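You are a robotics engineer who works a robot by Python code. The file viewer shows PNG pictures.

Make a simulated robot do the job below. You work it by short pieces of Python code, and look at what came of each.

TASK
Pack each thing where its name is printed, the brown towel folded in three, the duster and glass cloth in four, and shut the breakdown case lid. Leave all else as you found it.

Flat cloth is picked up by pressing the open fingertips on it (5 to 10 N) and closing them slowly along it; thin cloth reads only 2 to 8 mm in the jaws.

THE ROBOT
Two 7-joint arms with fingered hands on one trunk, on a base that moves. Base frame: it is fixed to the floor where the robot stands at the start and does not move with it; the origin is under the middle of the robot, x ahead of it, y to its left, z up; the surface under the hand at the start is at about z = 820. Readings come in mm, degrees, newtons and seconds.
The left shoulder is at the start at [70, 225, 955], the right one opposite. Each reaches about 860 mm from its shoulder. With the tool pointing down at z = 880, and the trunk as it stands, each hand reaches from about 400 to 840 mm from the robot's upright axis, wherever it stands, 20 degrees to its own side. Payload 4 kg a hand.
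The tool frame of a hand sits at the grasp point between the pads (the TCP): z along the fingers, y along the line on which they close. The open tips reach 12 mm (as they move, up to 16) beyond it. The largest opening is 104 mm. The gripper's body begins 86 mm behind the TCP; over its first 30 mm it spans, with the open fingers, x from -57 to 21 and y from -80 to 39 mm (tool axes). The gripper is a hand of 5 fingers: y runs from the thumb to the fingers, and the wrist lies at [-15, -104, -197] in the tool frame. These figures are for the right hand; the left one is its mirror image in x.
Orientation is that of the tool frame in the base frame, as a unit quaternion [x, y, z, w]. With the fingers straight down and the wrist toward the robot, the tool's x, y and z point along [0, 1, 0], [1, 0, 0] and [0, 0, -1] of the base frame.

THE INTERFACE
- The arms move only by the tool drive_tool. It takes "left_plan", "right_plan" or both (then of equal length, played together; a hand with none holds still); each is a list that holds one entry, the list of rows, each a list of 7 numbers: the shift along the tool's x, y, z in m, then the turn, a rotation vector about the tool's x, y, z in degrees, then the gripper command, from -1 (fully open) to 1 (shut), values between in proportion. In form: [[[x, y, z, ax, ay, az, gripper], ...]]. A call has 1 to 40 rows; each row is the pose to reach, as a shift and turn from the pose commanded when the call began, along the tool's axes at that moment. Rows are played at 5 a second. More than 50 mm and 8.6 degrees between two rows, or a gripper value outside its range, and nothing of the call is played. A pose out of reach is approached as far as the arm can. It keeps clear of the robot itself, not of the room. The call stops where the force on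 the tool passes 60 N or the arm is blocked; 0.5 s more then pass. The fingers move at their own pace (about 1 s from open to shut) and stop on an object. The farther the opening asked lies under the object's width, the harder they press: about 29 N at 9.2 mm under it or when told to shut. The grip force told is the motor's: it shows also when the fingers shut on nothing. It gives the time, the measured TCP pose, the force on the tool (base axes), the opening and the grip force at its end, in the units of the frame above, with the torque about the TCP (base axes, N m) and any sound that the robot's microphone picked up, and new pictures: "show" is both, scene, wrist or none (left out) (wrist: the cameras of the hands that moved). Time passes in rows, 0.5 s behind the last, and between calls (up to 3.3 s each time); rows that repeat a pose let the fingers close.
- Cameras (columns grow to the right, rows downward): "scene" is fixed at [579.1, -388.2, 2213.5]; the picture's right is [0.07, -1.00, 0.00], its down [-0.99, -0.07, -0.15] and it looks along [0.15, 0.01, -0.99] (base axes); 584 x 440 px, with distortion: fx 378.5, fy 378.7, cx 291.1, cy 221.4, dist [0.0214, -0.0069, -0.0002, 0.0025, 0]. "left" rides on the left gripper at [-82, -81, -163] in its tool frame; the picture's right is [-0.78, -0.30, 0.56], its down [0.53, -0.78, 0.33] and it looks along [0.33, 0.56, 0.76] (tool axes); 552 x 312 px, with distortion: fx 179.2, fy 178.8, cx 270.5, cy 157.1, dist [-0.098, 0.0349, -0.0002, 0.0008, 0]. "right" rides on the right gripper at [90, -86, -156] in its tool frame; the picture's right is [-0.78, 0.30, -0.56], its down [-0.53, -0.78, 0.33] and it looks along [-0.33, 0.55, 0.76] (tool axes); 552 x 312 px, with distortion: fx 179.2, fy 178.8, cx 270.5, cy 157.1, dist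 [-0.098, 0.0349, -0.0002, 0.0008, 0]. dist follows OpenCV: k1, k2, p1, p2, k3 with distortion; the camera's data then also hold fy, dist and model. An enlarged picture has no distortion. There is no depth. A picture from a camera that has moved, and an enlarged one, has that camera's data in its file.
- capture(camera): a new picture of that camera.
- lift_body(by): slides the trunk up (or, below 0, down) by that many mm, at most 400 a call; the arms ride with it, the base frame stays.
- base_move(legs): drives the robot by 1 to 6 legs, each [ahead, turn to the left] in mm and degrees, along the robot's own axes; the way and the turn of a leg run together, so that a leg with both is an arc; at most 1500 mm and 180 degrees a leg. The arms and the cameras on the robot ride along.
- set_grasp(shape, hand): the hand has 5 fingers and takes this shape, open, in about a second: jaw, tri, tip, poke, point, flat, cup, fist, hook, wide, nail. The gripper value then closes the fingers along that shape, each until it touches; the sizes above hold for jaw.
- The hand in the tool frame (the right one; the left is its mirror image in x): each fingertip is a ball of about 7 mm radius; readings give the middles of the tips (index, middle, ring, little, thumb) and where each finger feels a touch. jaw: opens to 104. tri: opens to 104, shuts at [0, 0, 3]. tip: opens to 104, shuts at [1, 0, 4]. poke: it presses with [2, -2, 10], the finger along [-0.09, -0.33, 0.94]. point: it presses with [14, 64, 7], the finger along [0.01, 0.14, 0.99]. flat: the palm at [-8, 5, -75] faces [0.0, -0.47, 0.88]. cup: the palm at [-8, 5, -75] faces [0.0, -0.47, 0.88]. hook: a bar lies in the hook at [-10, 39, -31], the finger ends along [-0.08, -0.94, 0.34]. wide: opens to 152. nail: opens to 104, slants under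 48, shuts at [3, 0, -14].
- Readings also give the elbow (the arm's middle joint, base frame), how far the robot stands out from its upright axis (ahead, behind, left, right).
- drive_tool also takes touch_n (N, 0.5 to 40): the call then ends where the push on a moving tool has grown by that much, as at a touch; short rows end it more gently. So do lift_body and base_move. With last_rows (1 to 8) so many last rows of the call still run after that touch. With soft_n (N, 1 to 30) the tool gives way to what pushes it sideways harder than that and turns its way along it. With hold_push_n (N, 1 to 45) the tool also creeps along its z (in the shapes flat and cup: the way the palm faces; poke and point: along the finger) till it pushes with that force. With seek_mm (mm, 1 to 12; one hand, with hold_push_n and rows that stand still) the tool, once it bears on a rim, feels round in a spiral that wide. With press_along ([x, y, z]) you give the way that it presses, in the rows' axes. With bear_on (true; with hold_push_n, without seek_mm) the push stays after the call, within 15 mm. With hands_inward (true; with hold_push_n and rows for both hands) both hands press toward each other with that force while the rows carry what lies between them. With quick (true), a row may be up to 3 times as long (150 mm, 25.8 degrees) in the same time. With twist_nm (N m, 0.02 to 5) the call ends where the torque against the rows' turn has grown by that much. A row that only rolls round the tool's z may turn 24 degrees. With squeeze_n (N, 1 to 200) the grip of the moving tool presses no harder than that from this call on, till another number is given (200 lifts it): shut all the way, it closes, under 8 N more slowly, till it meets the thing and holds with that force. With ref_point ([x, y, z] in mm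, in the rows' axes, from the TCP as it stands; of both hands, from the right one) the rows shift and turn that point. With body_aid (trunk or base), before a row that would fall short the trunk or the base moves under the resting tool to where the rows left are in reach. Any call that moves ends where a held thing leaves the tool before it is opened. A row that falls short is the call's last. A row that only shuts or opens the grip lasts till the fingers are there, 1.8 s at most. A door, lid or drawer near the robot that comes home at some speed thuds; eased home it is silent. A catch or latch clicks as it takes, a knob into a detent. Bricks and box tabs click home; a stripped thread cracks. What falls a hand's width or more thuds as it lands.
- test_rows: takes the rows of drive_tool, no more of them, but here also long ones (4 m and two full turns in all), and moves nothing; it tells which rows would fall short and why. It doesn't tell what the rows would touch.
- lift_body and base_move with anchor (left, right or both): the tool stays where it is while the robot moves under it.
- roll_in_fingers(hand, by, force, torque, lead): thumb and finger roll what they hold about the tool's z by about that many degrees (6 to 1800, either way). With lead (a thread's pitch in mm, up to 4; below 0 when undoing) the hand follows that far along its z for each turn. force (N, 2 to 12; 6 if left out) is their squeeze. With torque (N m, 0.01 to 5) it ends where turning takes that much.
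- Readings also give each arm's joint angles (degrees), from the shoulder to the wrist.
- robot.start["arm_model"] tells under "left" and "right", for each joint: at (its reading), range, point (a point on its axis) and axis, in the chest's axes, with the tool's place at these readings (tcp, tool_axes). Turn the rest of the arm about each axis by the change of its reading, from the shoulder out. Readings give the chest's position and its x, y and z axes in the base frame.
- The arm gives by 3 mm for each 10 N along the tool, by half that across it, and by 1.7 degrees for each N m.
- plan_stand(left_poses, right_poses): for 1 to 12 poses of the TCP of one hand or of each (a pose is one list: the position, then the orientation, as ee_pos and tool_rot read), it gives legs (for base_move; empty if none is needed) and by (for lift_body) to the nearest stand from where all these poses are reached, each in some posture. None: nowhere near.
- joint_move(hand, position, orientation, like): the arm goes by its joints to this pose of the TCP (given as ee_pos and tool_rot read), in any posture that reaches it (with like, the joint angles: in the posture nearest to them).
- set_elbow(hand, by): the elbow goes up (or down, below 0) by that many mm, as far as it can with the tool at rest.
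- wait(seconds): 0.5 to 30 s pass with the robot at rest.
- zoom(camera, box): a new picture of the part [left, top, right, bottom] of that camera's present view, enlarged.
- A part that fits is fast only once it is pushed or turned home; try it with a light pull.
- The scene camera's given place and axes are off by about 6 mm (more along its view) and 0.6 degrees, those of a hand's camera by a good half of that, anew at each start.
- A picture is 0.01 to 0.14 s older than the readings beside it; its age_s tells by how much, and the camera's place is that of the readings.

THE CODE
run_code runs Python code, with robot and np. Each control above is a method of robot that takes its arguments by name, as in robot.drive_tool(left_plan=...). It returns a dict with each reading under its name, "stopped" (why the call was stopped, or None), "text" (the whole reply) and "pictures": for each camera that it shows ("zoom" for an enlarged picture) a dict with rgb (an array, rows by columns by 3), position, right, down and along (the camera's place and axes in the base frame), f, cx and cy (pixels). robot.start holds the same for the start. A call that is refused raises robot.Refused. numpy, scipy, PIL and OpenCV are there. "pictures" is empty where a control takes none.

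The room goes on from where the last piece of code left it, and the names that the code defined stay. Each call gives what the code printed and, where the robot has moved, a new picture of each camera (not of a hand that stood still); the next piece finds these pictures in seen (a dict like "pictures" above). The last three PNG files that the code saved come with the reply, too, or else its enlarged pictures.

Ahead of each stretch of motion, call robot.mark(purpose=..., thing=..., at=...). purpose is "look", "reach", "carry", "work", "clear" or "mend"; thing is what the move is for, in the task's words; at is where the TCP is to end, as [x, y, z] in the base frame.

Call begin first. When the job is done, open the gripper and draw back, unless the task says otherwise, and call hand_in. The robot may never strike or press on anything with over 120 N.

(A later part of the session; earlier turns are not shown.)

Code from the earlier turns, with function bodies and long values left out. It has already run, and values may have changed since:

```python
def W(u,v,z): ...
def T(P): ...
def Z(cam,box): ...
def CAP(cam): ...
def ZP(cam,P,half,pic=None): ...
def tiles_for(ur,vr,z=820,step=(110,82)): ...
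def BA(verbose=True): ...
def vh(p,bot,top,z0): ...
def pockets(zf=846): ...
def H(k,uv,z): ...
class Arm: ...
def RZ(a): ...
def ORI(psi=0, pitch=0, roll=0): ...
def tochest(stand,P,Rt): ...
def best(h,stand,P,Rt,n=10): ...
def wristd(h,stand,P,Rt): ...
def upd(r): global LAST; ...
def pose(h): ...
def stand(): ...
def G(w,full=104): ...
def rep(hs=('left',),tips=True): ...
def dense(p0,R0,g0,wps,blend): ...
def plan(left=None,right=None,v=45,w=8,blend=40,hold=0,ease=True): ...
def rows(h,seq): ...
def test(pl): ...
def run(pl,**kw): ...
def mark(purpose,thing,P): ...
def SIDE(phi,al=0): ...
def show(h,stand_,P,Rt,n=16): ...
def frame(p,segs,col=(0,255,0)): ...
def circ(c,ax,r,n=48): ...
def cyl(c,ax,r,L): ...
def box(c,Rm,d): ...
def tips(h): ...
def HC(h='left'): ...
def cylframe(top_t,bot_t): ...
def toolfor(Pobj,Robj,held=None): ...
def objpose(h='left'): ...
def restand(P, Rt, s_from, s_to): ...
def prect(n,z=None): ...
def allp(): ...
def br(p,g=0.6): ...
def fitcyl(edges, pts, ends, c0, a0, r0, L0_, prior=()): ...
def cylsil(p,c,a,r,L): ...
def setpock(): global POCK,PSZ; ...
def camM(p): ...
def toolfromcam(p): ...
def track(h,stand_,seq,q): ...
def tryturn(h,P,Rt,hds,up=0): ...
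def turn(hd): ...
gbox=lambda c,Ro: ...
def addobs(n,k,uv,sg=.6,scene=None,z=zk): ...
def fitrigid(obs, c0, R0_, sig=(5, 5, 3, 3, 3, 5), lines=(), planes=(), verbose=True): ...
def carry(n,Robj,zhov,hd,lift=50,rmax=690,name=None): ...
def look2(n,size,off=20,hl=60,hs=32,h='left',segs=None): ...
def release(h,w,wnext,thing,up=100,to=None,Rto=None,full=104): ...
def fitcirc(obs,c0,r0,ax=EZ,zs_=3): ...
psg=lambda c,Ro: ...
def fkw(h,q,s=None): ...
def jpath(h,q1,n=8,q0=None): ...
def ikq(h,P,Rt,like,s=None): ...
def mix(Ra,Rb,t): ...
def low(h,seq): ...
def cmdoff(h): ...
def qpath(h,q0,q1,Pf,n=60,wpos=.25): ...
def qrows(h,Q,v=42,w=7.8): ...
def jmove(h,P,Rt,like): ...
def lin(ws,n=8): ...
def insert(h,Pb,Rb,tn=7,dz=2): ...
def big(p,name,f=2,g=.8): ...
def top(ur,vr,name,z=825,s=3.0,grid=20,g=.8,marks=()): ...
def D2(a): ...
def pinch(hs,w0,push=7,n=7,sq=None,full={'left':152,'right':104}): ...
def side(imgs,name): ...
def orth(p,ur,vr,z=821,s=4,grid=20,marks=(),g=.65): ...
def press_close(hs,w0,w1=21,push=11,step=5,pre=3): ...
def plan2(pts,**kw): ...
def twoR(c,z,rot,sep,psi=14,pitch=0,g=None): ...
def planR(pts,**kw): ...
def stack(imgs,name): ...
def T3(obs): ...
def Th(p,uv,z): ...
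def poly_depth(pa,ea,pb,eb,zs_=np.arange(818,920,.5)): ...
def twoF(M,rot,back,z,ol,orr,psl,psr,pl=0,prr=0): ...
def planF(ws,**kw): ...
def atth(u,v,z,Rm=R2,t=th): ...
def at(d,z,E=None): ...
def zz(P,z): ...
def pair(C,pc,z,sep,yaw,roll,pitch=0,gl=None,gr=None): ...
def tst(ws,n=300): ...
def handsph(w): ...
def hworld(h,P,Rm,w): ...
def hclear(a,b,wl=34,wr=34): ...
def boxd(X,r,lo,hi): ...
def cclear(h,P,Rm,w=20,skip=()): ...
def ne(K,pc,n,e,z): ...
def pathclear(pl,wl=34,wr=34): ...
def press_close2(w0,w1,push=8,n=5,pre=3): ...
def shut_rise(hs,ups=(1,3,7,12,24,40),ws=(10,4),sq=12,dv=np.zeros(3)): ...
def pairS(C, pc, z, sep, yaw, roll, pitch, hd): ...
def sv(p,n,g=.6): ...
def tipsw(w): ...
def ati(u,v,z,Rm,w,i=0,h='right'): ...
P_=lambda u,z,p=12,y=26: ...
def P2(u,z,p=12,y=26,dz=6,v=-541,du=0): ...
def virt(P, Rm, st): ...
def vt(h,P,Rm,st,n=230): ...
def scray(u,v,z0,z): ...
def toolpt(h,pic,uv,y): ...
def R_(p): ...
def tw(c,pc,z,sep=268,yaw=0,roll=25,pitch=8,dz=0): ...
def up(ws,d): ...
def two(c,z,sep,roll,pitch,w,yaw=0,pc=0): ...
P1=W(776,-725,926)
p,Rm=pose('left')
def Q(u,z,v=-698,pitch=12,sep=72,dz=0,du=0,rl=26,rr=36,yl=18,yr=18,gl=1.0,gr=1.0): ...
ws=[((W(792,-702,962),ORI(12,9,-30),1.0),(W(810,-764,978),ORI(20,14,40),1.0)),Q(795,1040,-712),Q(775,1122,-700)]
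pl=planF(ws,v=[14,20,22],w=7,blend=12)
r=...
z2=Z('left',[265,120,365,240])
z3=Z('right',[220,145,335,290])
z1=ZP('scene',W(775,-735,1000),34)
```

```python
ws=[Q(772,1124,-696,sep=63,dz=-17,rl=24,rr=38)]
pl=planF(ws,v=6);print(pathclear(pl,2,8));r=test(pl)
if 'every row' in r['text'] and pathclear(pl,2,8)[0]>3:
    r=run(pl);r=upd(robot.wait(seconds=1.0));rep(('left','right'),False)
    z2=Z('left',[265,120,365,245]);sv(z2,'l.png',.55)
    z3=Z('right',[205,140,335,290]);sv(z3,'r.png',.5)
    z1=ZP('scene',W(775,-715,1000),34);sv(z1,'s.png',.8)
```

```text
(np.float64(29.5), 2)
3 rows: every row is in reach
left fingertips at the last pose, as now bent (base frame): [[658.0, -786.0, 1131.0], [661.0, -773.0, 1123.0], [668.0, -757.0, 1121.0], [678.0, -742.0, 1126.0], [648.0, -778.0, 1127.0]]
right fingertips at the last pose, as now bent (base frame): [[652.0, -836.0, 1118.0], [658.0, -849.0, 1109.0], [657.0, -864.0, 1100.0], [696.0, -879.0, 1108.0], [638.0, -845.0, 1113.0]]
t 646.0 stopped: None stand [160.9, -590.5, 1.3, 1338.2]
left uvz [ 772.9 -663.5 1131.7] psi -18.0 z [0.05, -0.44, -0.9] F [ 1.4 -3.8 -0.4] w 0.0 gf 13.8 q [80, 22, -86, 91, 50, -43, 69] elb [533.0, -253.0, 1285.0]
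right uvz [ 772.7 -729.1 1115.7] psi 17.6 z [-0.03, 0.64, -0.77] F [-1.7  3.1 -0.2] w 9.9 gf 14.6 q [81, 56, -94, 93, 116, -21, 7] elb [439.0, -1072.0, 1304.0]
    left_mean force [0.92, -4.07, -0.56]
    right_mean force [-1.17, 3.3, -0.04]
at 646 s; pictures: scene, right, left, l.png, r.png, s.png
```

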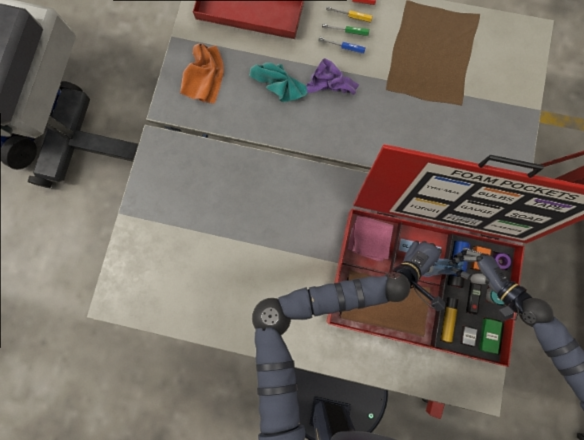

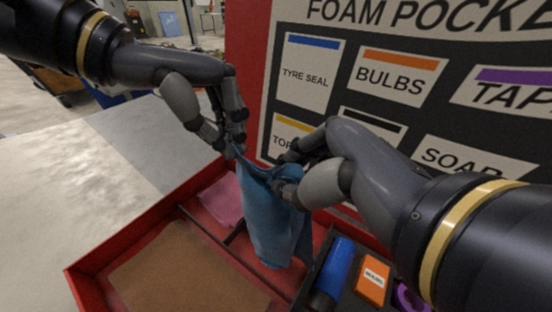

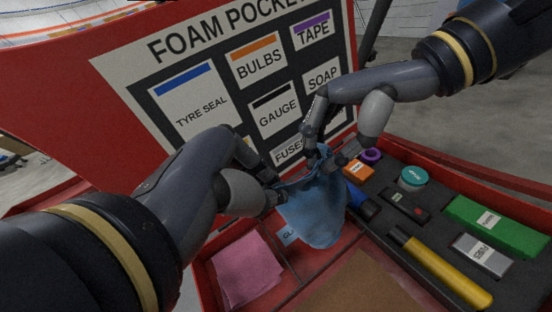

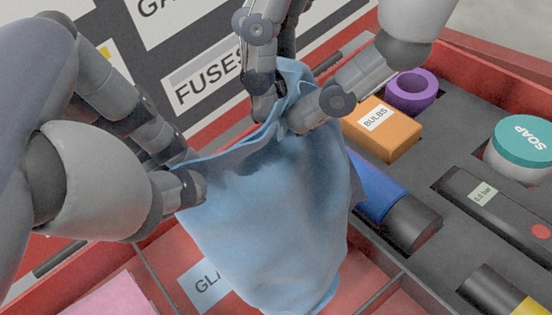

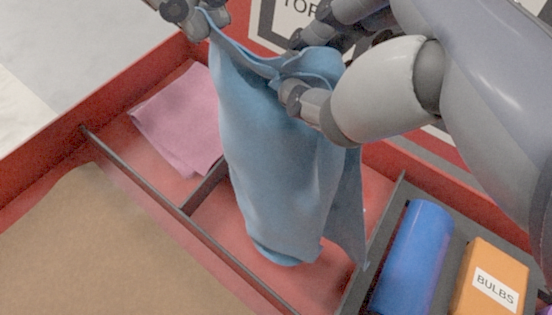

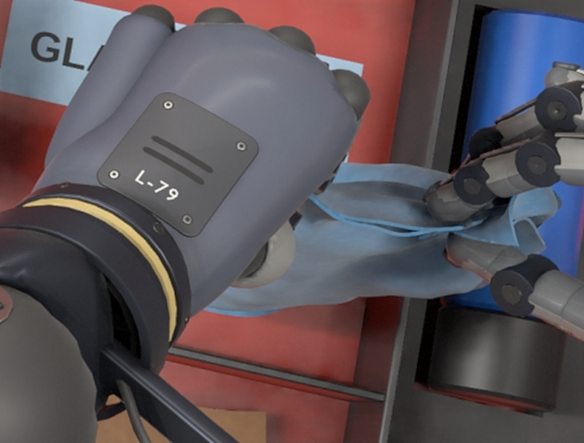

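```python
pL=pose('left');pR=pose('right');Rr=ORI(14,10,62)
P0=W(772.7,-728,1116)
pl=plan(right=[(P0,Rr,1.0)],w=6);r=test(pl)
if 'every row' in r['text']:
    mark('mend','glass cloth',W(773,-745,1114));r=run(pl)
    z3=ZP('right',P0,45);sv(z3,'s.png',.5)
    pl={'right':[(P0,Rr,1.0)]*2+[(W(772.7,-728-d,1116-d*.1),Rr,1.0) for d in (2,4.5,7,9.5,12)]}
    r=run(pl,squeeze_n=2);rep(('left','right'))
    z2=Z('left',[265,120,345,200]);sv(z2,'l.png',.55)
    z3=ZP('right',pose('right')[0],45);sv(z3,'r.png',.5)
```

```text
6 rows: every row is in reach
right fingertips at the last pose, as now bent (base frame): [[652.0, -837.0, 1122.0], [658.0, -844.0, 1107.0], [656.0, -855.0, 1093.0], [695.0, -871.0, 1091.0], [638.0, -844.0, 1114.0]]
t 650.8 stopped: None stand [160.9, -590.5, 1.3, 1339.0]
left uvz [ 773.3 -662.8 1132. ] psi -18.0 z [0.05, -0.44, -0.89] F [ 0.6 -2.   1.7] w 0.0 gf 13.5 q [80, 22, -86, 91, 50, -43, 69] elb [533.0, -252.0, 1285.0]
   tips [[-3.2, 3.6, 3.7], [10.5, 1.1, 5.0], [27.9, -1.7, -0.1], [42.1, 2.2, -12.1], [-0.5, -8.3, 4.3]]
right uvz [ 772.8 -739.7 1116. ] psi 14.1 z [-0.14, 0.87, -0.47] F [-3.3  3.4 -3.3] w 5.6 gf 2.5 q [54, 53, -64, 81, 142, -35, -15] elb [420.0, -1061.0, 1221.0]
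   tips [[5.6, 5.7, 3.5], [-10.2, 8.8, 4.4], [-26.8, 2.6, 1.5], [-42.9, 42.9, -12.0], [-0.4, -9.1, 1.9]]
    right joints allow a turn about the tool's z of [150.0, -70.0]
at 652 s; pictures: scene, right, s.png, l.png, r.png
```

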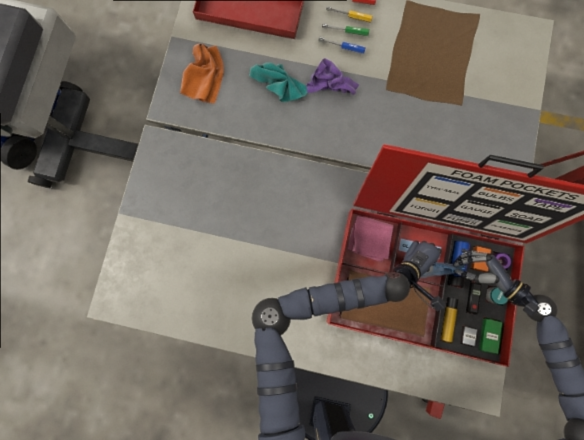

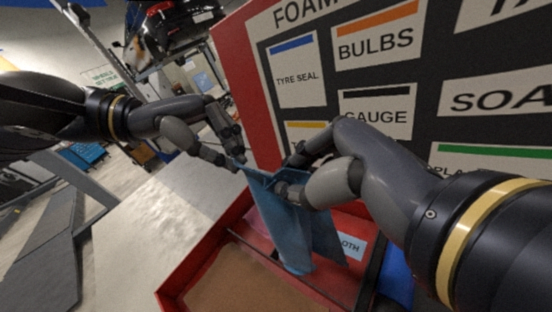

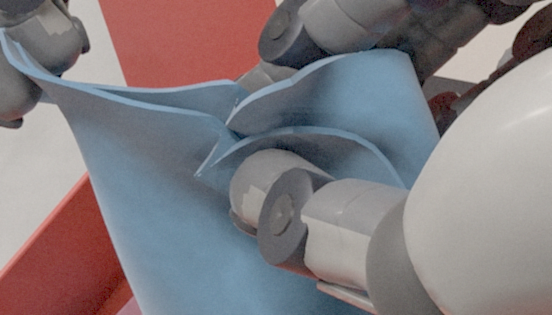

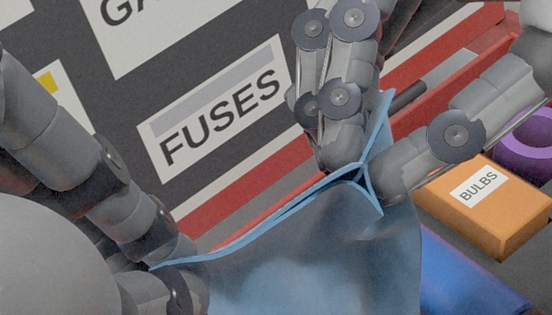

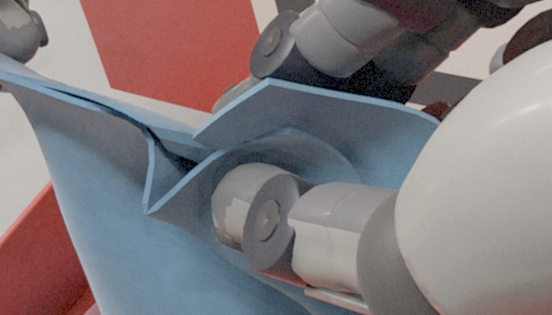

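```python
P0=W(772.7,-740,1115)
pl={'right':[(W(772.7,-740-d,1115-d*.1),Rr,1.0) for d in (2,4.5,7,9.5,12)]}
r=run(pl,squeeze_n=2);rep(('left','right'))
z2=Z('left',[265,115,355,200]);sv(z2,'l.png',.55)
z3=ZP('right',pose('right')[0],45);sv(z3,'r.png',.5)
z1=ZP('scene',W(775,-735,1110),20);sv(z1,'s.png',.8)
```

```text
t 652.9 stopped: None stand [161.0, -590.6, 1.3, 1339.0]
left uvz [ 773.2 -663.  1131.9] psi -18.0 z [0.05, -0.44, -0.89] F [ 1.3 -1.6  1.9] w 0.0 gf 13.8 q [80, 22, -86, 91, 50, -43, 69] elb [533.0, -253.0, 1285.0]
   tips [[-3.2, 3.6, 3.7], [10.5, 1.1, 5.0], [27.9, -1.7, -0.1], [42.1, 2.2, -12.1], [-0.5, -8.3, 4.3]]
right uvz [ 772.7 -752.  1114.2] psi 14.0 z [-0.13, 0.88, -0.46] F [-3.3  2.9 -2.1] w 5.3 gf 2.2 q [52, 53, -62, 80, 144, -37, -17] elb [415.0, -1063.0, 1217.0]
   tips [[5.6, 5.7, 3.5], [-10.2, 8.8, 4.4], [-26.8, 2.6, 1.5], [-42.9, 42.9, -12.0], [-0.4, -9.1, 1.9]]
    right joints allow a turn about the tool's z of [150.0, -70.0]
at 654 s; pictures: scene, right, l.png, r.png, s.png
```

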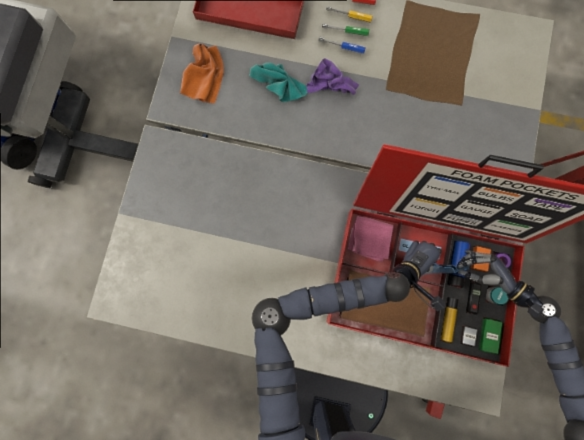

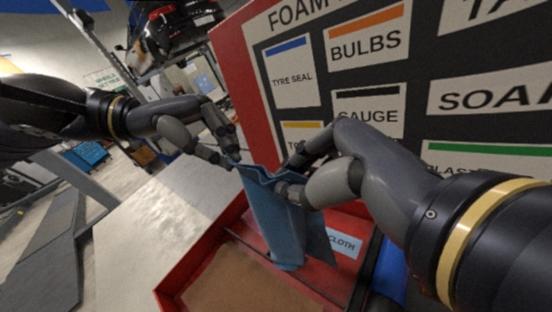

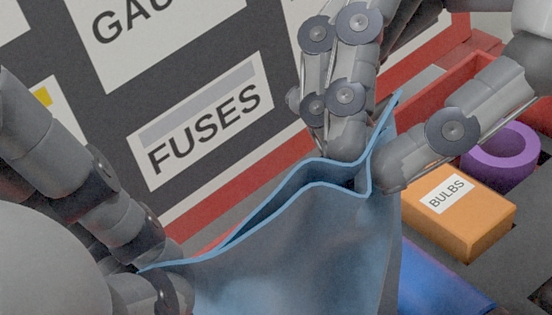

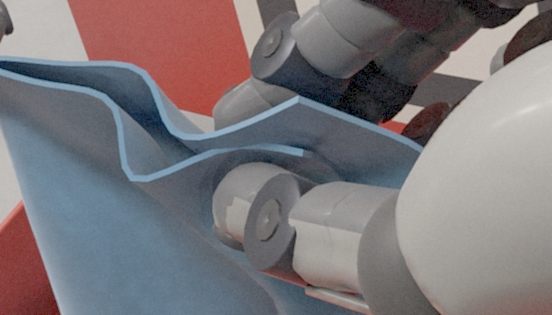

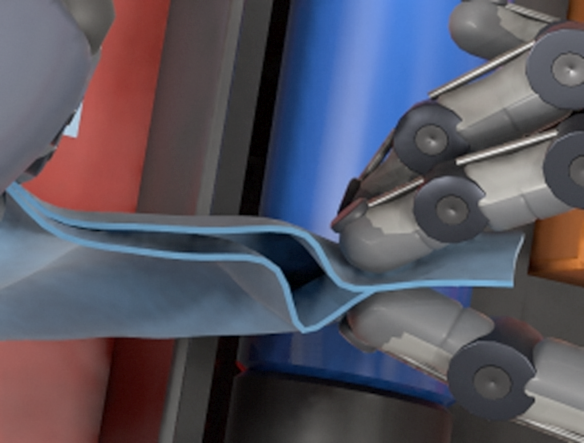

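```python
pl={'right':[(W(772.7,-752,1114),Rr,1.0)]*2+[(W(772.7,-752-d,1114+d*.5),Rr,1.0) for d in (3,6,9,11)]}
r=run(pl,squeeze_n=10);rep(('left','right'))
z2=Z('left',[265,115,375,245]);sv(z2,'l.png',.55)
z3=Z('right',[220,145,350,285]);sv(z3,'r.png',.5)
z1=ZP('scene',W(775,-725,1060),30);sv(z1,'s.png',.8)
```

```text
t 655.2 stopped: None stand [161.0, -590.6, 1.3, 1339.0]
left uvz [ 773.1 -663.5 1131.8] psi -18.0 z [0.05, -0.44, -0.89] F [ 1.9 -2.5  2. ] w 0.0 gf 14.2 q [80, 22, -86, 91, 50, -43, 69] elb [533.0, -253.0, 1285.0]
   tips [[-3.2, 3.6, 3.7], [10.5, 1.1, 5.0], [27.9, -1.7, -0.1], [42.1, 2.2, -12.1], [-0.5, -8.3, 4.3]]
right uvz [ 771.9 -762.1 1119.2] psi 14.1 z [-0.14, 0.87, -0.46] F [-2.7  4.9 -1.8] w 4.0 gf 9.4 q [53, 54, -62, 80, 143, -39, -16] elb [413.0, -1067.0, 1222.0]
   tips [[5.6, 5.7, 3.5], [-11.6, 8.6, 2.8], [-26.8, 2.6, 1.5], [-42.9, 42.9, -12.0], [0.3, -6.2, 2.0]]
    right joints allow a turn about the tool's z of [150.0, -70.0]
at 656 s; pictures: scene, right, l.png, r.png, s.png
```

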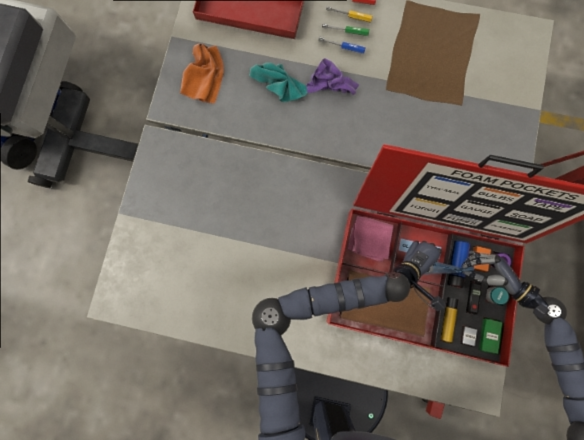

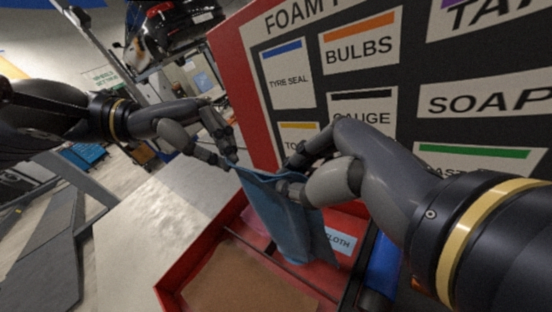

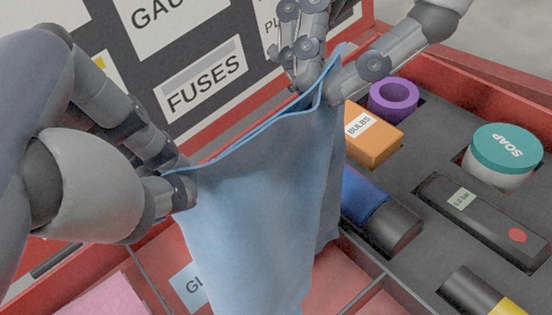

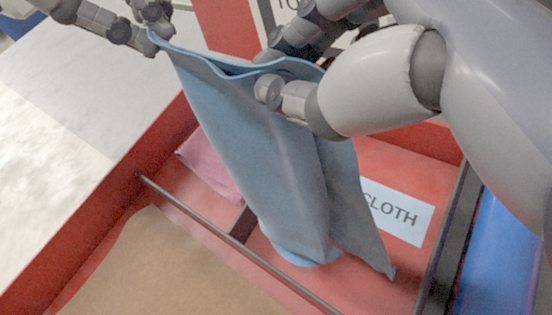

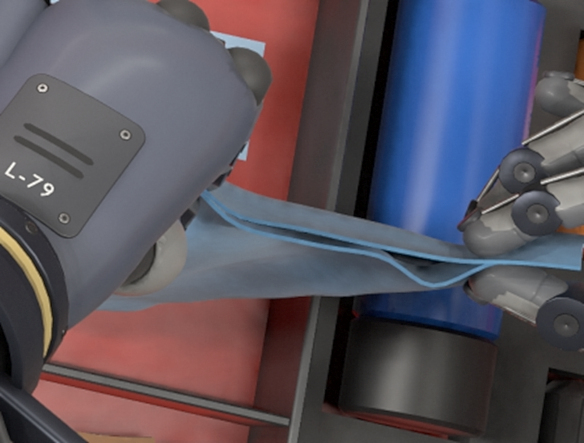

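```python
z2=Z('left',[280,190,355,270]);sv(z2,'l.png',.55)
z3=Z('right',[265,215,350,280]);sv(z3,'r.png',.5)
z1=ZP('scene',W(765,-715,860),22);sv(z1,'s.png',.8)
```

```text
at 656 s; pictures: l.png, r.png, s.png
```

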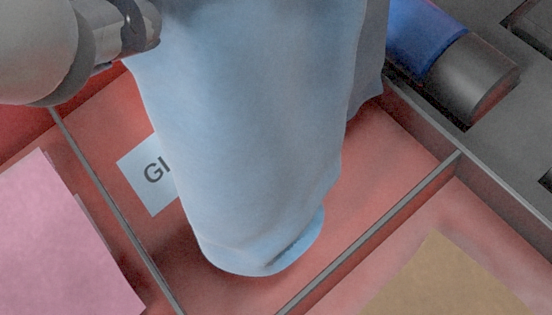

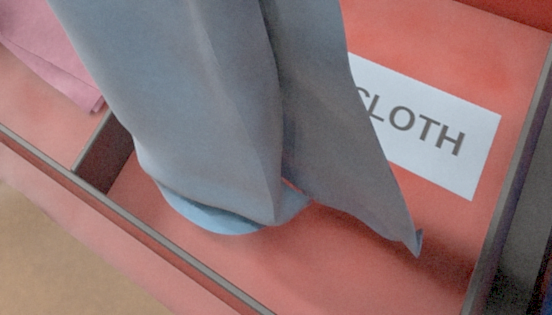

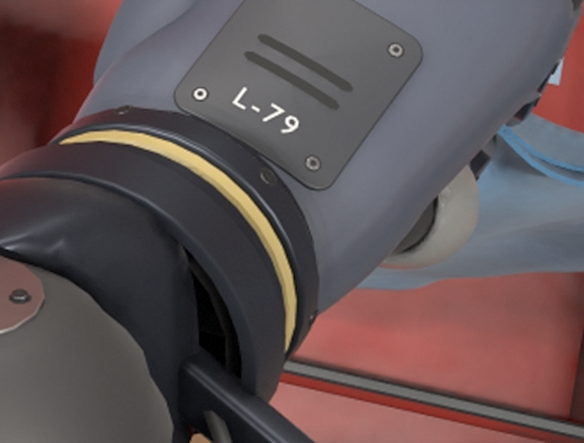

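```python
Rl=ORI(-18,12,-24)
def Q2(u,z,v=-713,pitch=None,sep=97,dz=-8,du=0,rl=24,rr=62,yl=18,yr=14,gl=1.0,gr=1.0):
    pl_=12 if pitch is None else pitch;pr_=10 if pitch is None else pitch
    return (W(u-du/2,v+sep/2,z-dz/2),ORI(-yl,pl_,-rl),gl),(W(u+du/2,v-sep/2,z+dz/2),ORI(yr,pr_,rr),gr)
seq=[Q2(773,1135),Q2(773,1145),Q2(745,1145),Q2(795,1145),Q2(745,1145),Q2(790,1145),Q2(773,1145),Q2(773,1140),Q2(773,1135)]
pl={'left':[s[0] for s in seq],'right':[s[1] for s in seq]};r=test(pl)
if 'every row' in r['text']:
    mark('mend','glass cloth',seq[-1][0][0]);r=run(pl,quick=True);rep(('left','right'),False)
    z2=Z('left',[265,115,375,265]);sv(z2,'l.png',.55)
    z3=Z('right',[220,145,360,290]);sv(z3,'r.png',.5)
```

```text
9 rows: every row is in reach
left fingertips at the last pose, as now bent (base frame): [[657.0, -786.0, 1138.0], [661.0, -774.0, 1130.0], [668.0, -758.0, 1128.0], [678.0, -743.0, 1134.0], [648.0, -778.0, 1134.0]]
right fingertips at the last pose, as now bent (base frame): [[645.0, -871.0, 1135.0], [651.0, -879.0, 1122.0], [648.0, -889.0, 1108.0], [690.0, -905.0, 1107.0], [633.0, -876.0, 1129.0]]
t 658.8 stopped: None stand [160.8, -590.5, 1.3, 1338.7]
left uvz [ 772.7 -664.3 1139.3] psi -18.0 z [0.05, -0.44, -0.89] F [ 1.  -1.9  2.7] w 0.0 gf 14.0 q [81, 22, -87, 91, 51, -44, 69] elb [534.0, -253.0, 1292.0]
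right uvz [ 773.7 -762.3 1130.9] psi 13.6 z [-0.13, 0.88, -0.46] F [-2.9  2.7 -2.1] w 4.0 gf 10.2 q [53, 55, -61, 81, 142, -38, -14] elb [411.0, -1070.0, 1224.0]
    left joints allow a turn about the tool's z of [20.0, -130.0]
    right joints allow a turn about the tool's z of [150.0, -70.0]
at 660 s; pictures: scene, right, left, l.png, r.png
```

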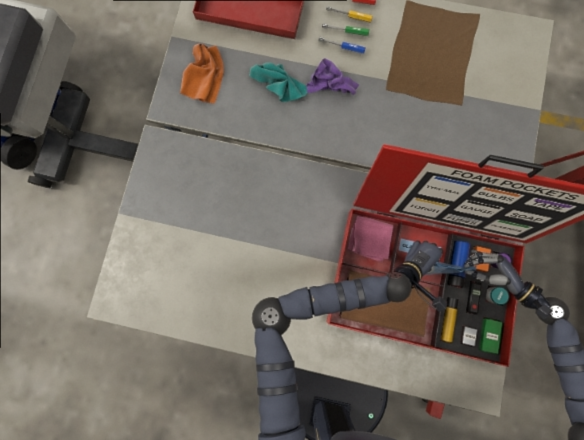

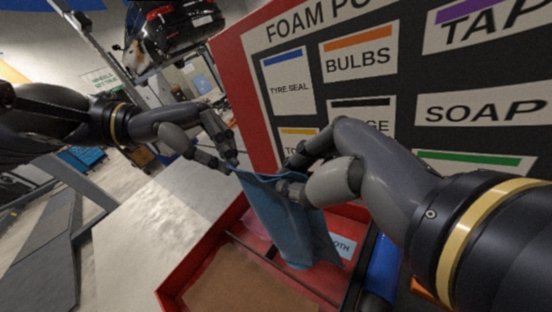

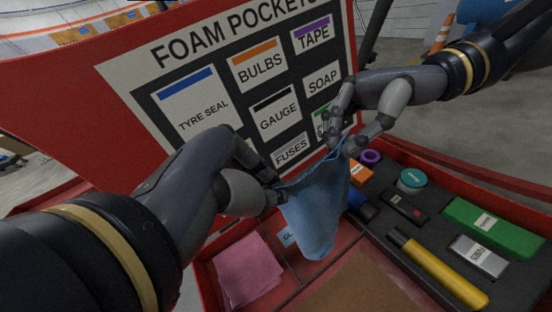

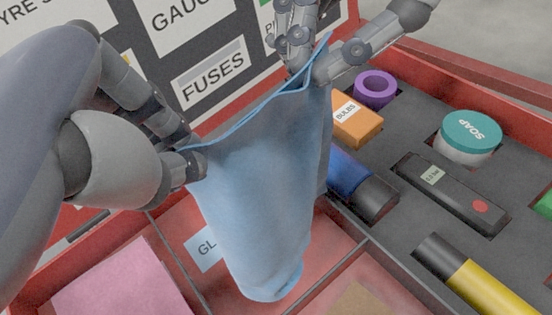

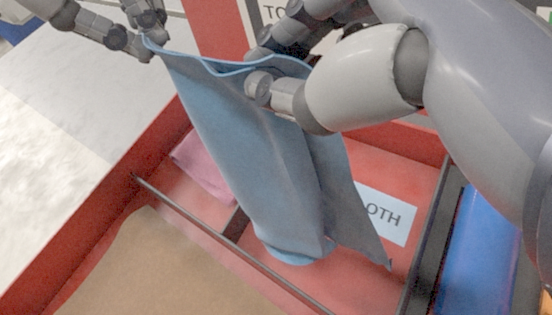

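```python
z2=Z('left',[295,228,343,266]);sv(z2,'l.png',.5)
z3=Z('right',[278,238,332,275]);sv(z3,'r.png',.45)
z4=Z('right',[290,200,350,265]);sv(z4,'s.png',.45)
```

```text
at 660 s; pictures: l.png, r.png, s.png
```

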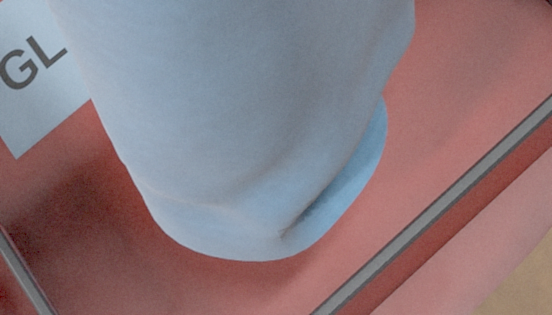

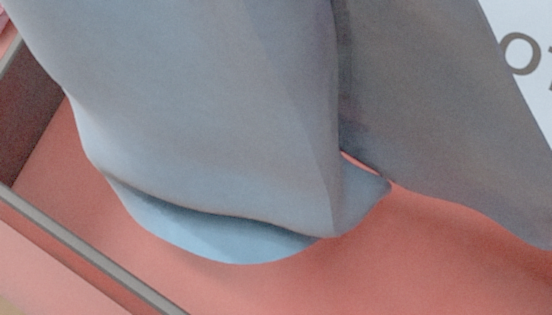

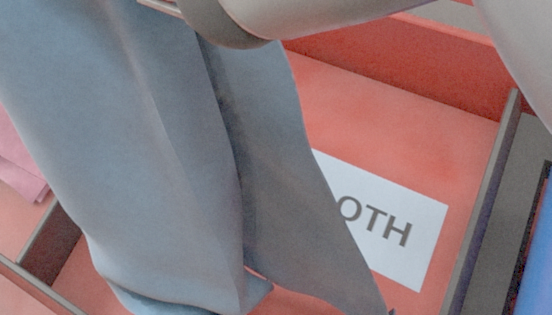

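```python
import inspect
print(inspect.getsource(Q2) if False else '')
for h in ('left','right'):
    print(h, np.round(T(pose[h][0]),1) if isinstance(pose,dict) else None)
s=CAP('scene'); l=CAP('left'); r=CAP('right')
big(l,'l.png',2,1.0); big(r,'r.png',2,1.0); big(s,'s.png',2,1.0)
```

```text
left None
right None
at 660 s; pictures: l.png, r.png, s.png
```

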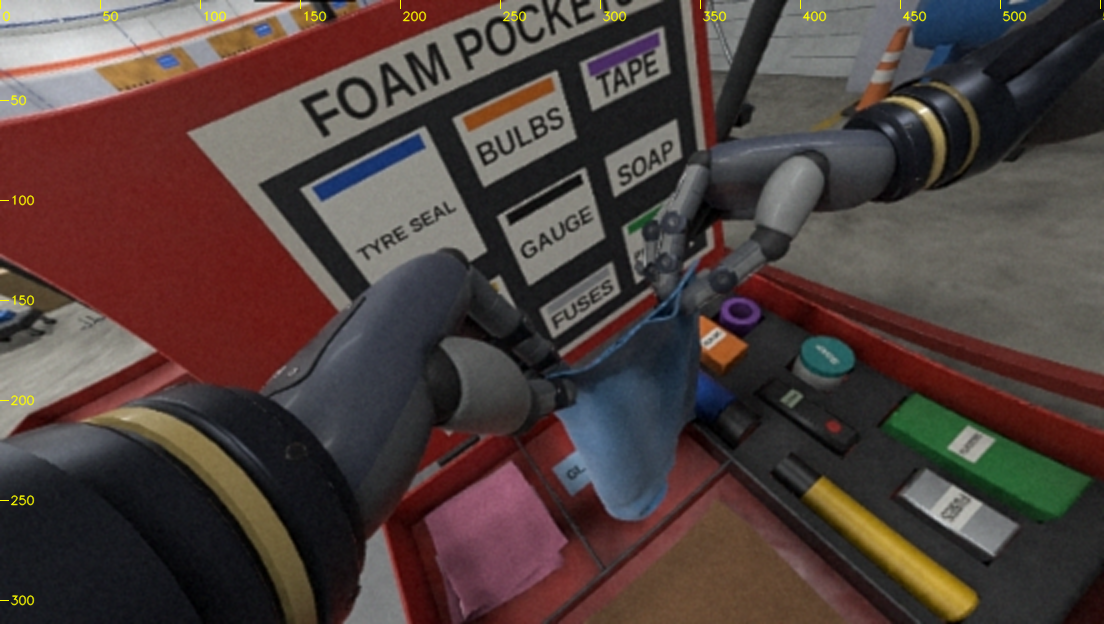

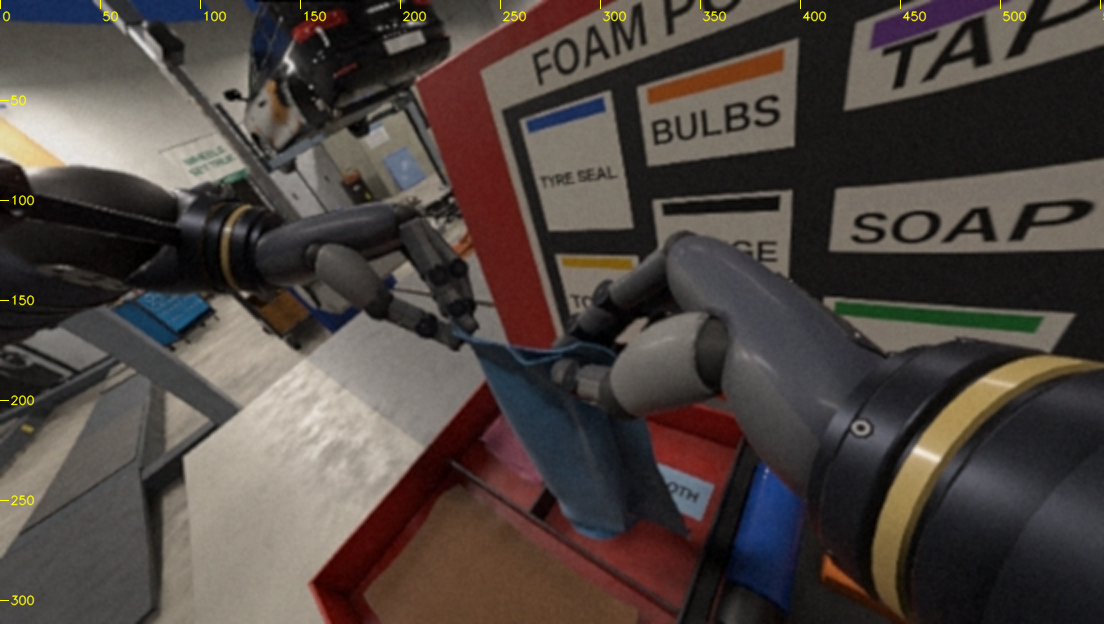

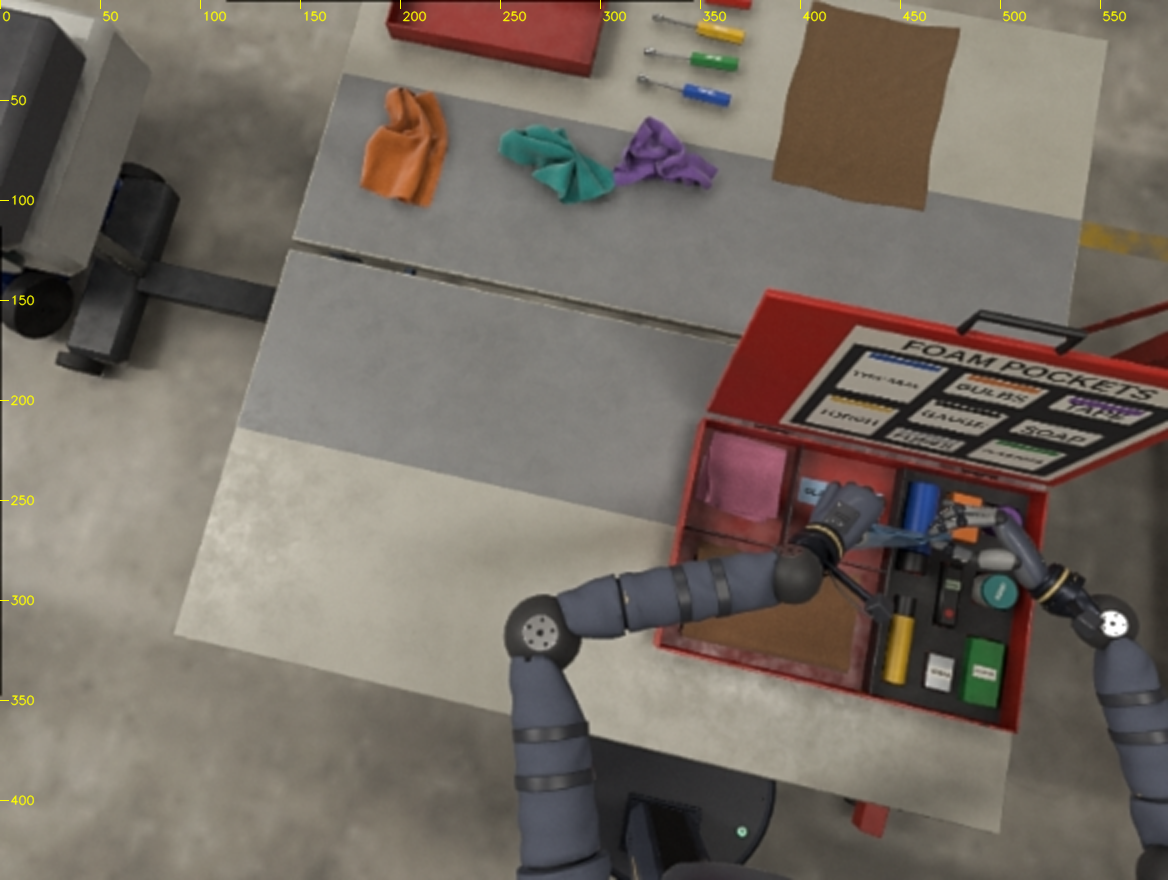

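```python
a=Z('left',[255,150,375,280]); sv(a,'a.png',0.8)
b=Z('right',[215,150,365,290]); sv(b,'b.png',0.7)
```

```text
at 660 s; pictures: a.png, b.png
```

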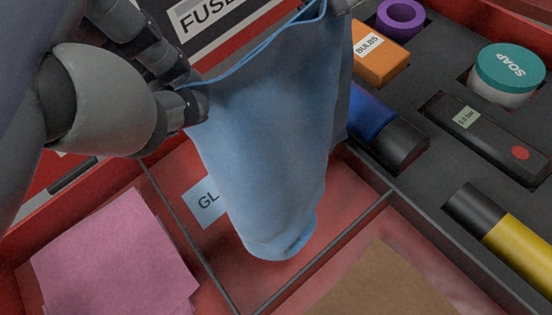

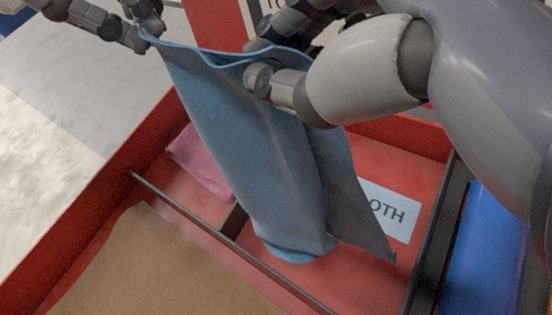

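```python
a=Z('left',[285,190,365,270]); sv(a,'a.png',0.8)
b=Z('right',[275,215,355,280]); sv(b,'b.png',0.6)
print(a['rgb'].shape,b['rgb'].shape)
print(np.round(T(a['position'])),np.round(T(b['position'])))
a0=Z('left',[255,150,375,280]); b0=Z('right',[215,150,365,290])
print(T3([(a0,(348,143)),(b0,(393,262))]))
for uv in [(245,245),(270,261),(300,255),(318,225)]:
    print(uv,[np.round(Th(a0,uv,z)[:2]) for z in (870,885)])
for uv in [(263,245),(295,263),(325,256),(337,243)]:
    print(uv,[np.round(Th(b0,uv,z)[:2]) for z in (870,885)])
```

```text
(315, 552, 3) (315, 552, 3)
[ 663. -636. 1301.] [ 678. -877. 1267.]
(array([ 777.8, -798.6,  898.1]), array([2.8, 2.8]))
(245, 245) [array([ 774., -663.]), array([ 770., -662.])]
(270, 261) [array([ 750., -673.]), array([ 747., -672.])]
(300, 255) [array([ 738., -697.]), array([ 735., -695.])]
(318, 225) [array([ 746., -728.]), array([ 743., -725.])]
(263, 245) [array([ 743., -679.]), array([ 740., -687.])]
(295, 263) [array([ 745., -716.]), array([ 742., -722.])]
(325, 256) [array([ 764., -738.]), array([ 761., -744.])]
(337, 243) [array([ 780., -744.]), array([ 776., -748.])]
at 660 s; pictures: a.png, b.png
```

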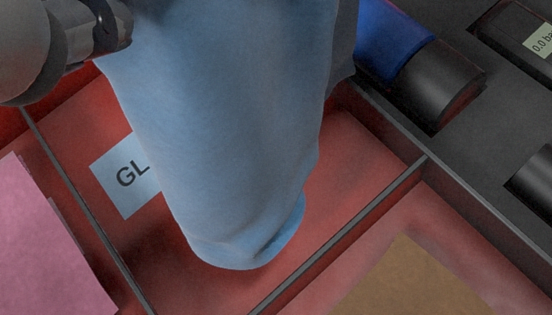

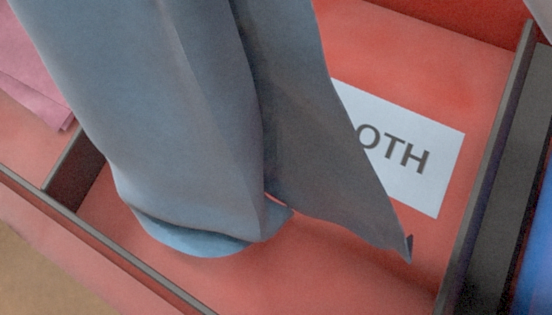

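```python
q=Q2(773,1135); print(type(q),len(q)); print(q[0][0] if len(q)==2 else q)
for h,x in zip(('left','right'),q):
    P,Rm=pose(h)[:2]; print(h,np.round(T(P),1),np.round(T(x[0]),1))
for (u,z,p) in [(878,978,22),(858,945,24),(826,905,27),(806,880,29),(802,871,29)]:
    for rr in (62,50,40,30,20):
        q=Q2(u,z,v=-710,pitch=p,rr=rr)
        print(u,z,rr,cclear('left',q[0][0],q[0][1],26),cclear('right',q[1][0],q[1][1],26))
```

```text
<class 'tuple'> 2
[ 655.5 -780.7 1139. ]
left [ 772.7 -664.3 1139.3] [ 773.  -664.5 1139. ]
right [ 773.7 -762.3 1130.9] [ 773.  -761.5 1131. ]
878 978 62 ('lid', 12.9) ('lid', -7.9)
878 978 50 ('lid', 12.9) ('lid', -1.0)
878 978 40 ('lid', 12.9) ('lid', 5.2)
878 978 30 ('lid', 12.9) ('lid', 11.1)
878 978 20 ('lid', 12.9) ('lid', 16.0)
858 945 62 ('lid', 27.1) ('lid', 5.9)
858 945 50 ('lid', 27.1) ('lid', 13.1)
858 945 40 ('lid', 27.1) ('lid', 19.7)
858 945 30 ('lid', 27.1) ('lid', 25.2)
858 945 20 ('lid', 27.1) ('lid', 30.3)
826 905 62 ('divV', 37.5) ('items', -12.6)
826 905 50 ('divV', 37.5) ('items', 10.2)
826 905 40 ('divV', 37.5) ('foam', 21.0)
826 905 30 ('divV', 37.5) ('items', 24.5)
826 905 20 ('divV', 37.5) ('items', 25.1)
806 880 62 ('divV', 14.6) ('items', -42.1)
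806 880 50 ('divV', 14.6) ('items', -16.0)
806 880 40 ('divV', 14.6) ('items', -2.3)
806 880 30 ('divV', 14.6) ('foam', 4.6)
806 880 20 ('divV', 14.6) ('foam', 8.8)
802 871 62 ('divV', 5.6) ('items', -45.0)
802 871 50 ('divV', 5.6) ('items', -24.4)
802 871 40 ('divV', 5.6) ('items', -10.7)
802 871 30 ('divV', 5.6) ('items', 0.9)
802 871 20 ('divV', 5.6) ('foam', 1.5)
at 660 s; pictures: none, as the robot has not moved
```

```python
def PQ(qs,**kw):
    return plan(left=[q[0] for q in qs],right=[q[1] for q in qs],**kw)
qs=[Q2(766,1110,v=-710,pitch=12,rr=36,dz=-4)]
pl=PQ(qs,v=14,w=4)
print(len(pl['left_plan'][0]) if isinstance(pl,dict) else type(pl)); print(test(pl)); print(pathclear(pl))
mark('work','glass cloth',qs[0][0][0])
r=run(pl)
rep(('left','right'),False)
a=Z('left',[245,140,385,280]); sv(a,'a.png',0.8)
b=Z('right',[195,130,375,290]); sv(b,'b.png',0.6)
```

```text
Traceback (most recent call last):
  File "code305", line 5, in <module>
    print(len(pl['left_plan'][0]) if isinstance(pl,dict) else type(pl)); print(test(pl)); print(pathclear(pl))
              ~~^^^^^^^^^^^^^
KeyError: 'left_plan'
at 660 s; pictures: none, as the robot has not moved
```

```python
print({k:(len(v) if hasattr(v,'__len__') else v) for k,v in pl.items()}); print(test(pl)); print(pathclear(pl))
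mark('work','glass cloth',qs[0][0][0])
r=run(pl)
rep(('left','right'),False)
a=Z('left',[245,140,385,280]); sv(a,'a.png',0.8)
b=Z('right',[195,130,375,290]); sv(b,'b.png',0.6)
```

```text
{'left': 8, 'right': 8}
8 rows: every row is in reach
left fingertips at the last pose, as now bent (base frame): [[651.0, -782.0, 1110.0], [655.0, -771.0, 1103.0], [662.0, -754.0, 1100.0], [672.0, -740.0, 1106.0], [642.0, -775.0, 1107.0]]
right fingertips at the last pose, as now bent (base frame): [[638.0, -865.0, 1110.0], [644.0, -879.0, 1101.0], [641.0, -893.0, 1092.0], [682.0, -910.0, 1102.0], [626.0, -872.0, 1105.0]]
{'stopped': None, 'text': 'every row is in reach\nleft fingertips at the last pose, as now bent (base frame): [[651.0, -782.0, 1110.0], [655.0, -771.0, 1103.0], [662.0, -754.0, 1100.0], [672.0, -740.0, 1106.0], [642.0, -775.0, 1107.0]]\nright fingertips at the last pose, as now bent (base frame): [[638.0, -865.0, 1110.0], [644.0, -879.0, 1101.0], [641.0, -893.0, 1092.0], [682.0, -910.0, 1102.0], [626.0, -872.0, 1105.0]]', 'every row is in reach': '', 'left fingertips at the last pose, as now bent (base frame)': [[651.0, -782.0, 1110.0], [655.0, -771.0, 1103.0], [662.0, -754.0, 1100.0], [672.0, -740.0, 1106.0], [642.0, -775.0, 1107.0]], 'right fingertips at the last pose, as now bent (base frame)': [[638.0, -865.0, 1110.0], [644.0, -879.0, 1101.0], [641.0, -893.0, 1092.0], [682.0, -910.0, 1102.0], [626.0, -872.0, 1105.0]], 'pictures': {}}
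(np.float64(53.8), 7)
t 661.9 stopped: None stand [161.0, -590.6, 1.3, 1339.2]
left uvz [ 765.6 -661.9 1111.7] psi -18.0 z [0.05, -0.44, -0.89] F [ 2.5 -3.4  2.6] w 0.0 gf 13.6 q [78, 22, -87, 92, 46, -42, 71] elb [529.0, -250.0, 1274.0]
right uvz [ 766.1 -758.2 1108.7] psi 14.2 z [0.02, 0.61, -0.79] F [-1.3  1.8 -1.7] w 4.0 gf 9.7 q [73, 60, -85, 96, 102, -23, 17] elb [414.0, -1087.0, 1287.0]
    left joints allow a turn about the tool's z of [20.0, -130.0]
    right joints allow a turn about the tool's z of [0.0, 0.0]
at 662 s; pictures: scene, right, left, a.png, b.png
```

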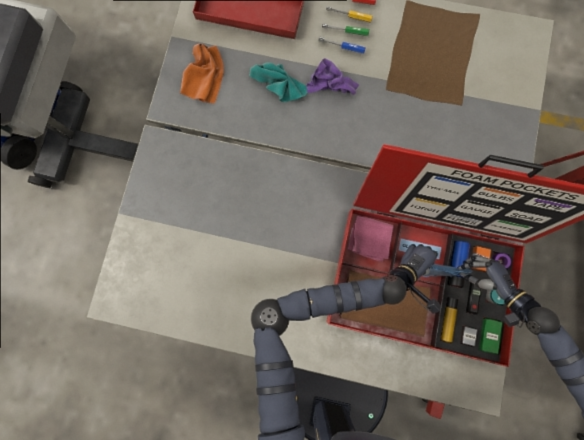

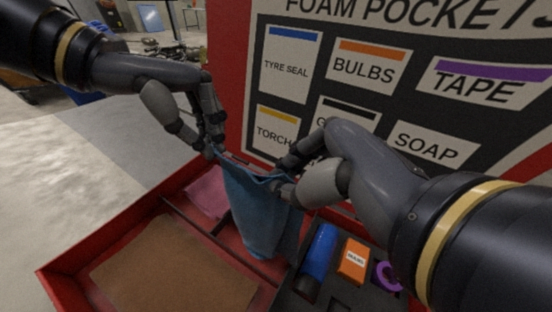

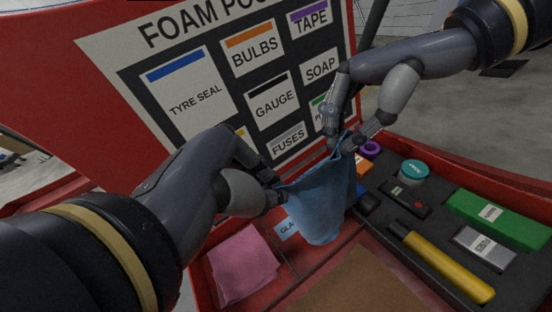

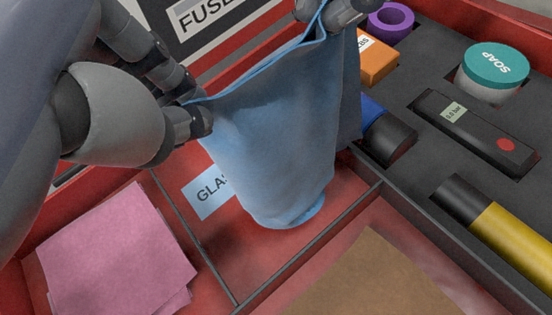

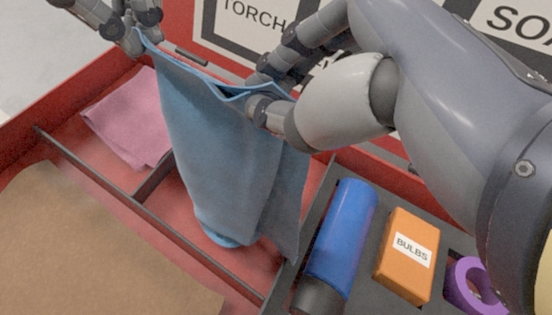

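```python
a=Z('left',[275,175,375,260]); sv(a,'a.png',0.7)
b=Z('right',[225,205,325,280]); sv(b,'b.png',0.6)
s=Z('scene',[400,240,490,300]); sv(s,'s.png',0.7)
print(np.round(T(a['position'])),np.round(T(b['position'])))
```

```text
[ 656. -633. 1273.] [ 648. -808. 1265.]
at 662 s; pictures: a.png, b.png, s.png
```

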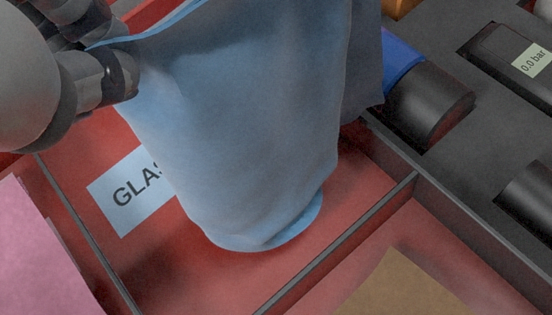

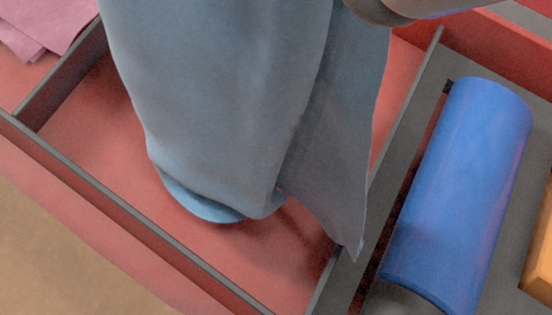

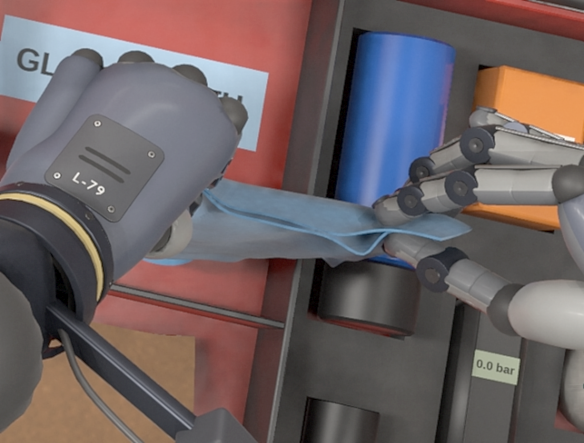

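```python
qs=[Q2(765,1108,v=-698,pitch=12,rr=36,dz=-9),Q2(772,1091,v=-698,pitch=13,rr=36,dz=-9),Q2(802,1072,v=-699,pitch=15,rr=35,dz=-8),Q2(840,1032,v=-700,pitch=18,rr=33,dz=-7),Q2(874,982,v=-702,pitch=22,rr=30,dz=-6)]
pl=PQ(qs,v=14,w=4,blend=12)
t_=test(pl); print(pathclear(pl))
if 'every row is in reach' in t_['text']:
    mark('work','glass cloth',qs[-1][0][0])
    r=run(pl)
    rep(('left','right'),False)
    a=Z('left',[225,140,405,300]); sv(a,'a.png',0.7)
    b=Z('right',[150,130,370,310]); sv(b,'b.png',0.6)
    s=Z('scene',[385,215,485,300]); sv(s,'s.png',0.7)
```

```text
15 rows: every row is in reach
left fingertips at the last pose, as now bent (base frame): [[759.0, -792.0, 984.0], [765.0, -781.0, 977.0], [772.0, -765.0, 974.0], [781.0, -750.0, 980.0], [751.0, -785.0, 979.0]]
right fingertips at the last pose, as now bent (base frame): [[746.0, -875.0, 980.0], [753.0, -889.0, 974.0], [751.0, -905.0, 966.0], [788.0, -922.0, 984.0], [735.0, -882.0, 974.0]]
(np.float64(53.6), 0)
t 665.6 stopped: None stand [161.1, -590.4, 1.3, 1338.4]
left uvz [ 873.8 -653.8  985.3] psi -18.0 z [0.2, -0.5, -0.84] F [ 1.2 -3.5  1.3] w 0.0 gf 14.1 q [68, 10, -93, 53, 45, -9, 58] elb [528.0, -321.0, 1212.0]
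right uvz [ 873.4 -750.9  978.5] psi 14.0 z [0.19, 0.56, -0.8] F [-2.8  3.3  0. ] w 4.0 gf 10.0 q [51, 36, -63, 60, 117, -21, -30] elb [462.0, -988.0, 1172.0]
    left joints allow a turn about the tool's z of [40.0, -90.0]
    right joints allow a turn about the tool's z of [0.0, -40.0]
at 666 s; pictures: scene, right, left, a.png, b.png, s.png
```

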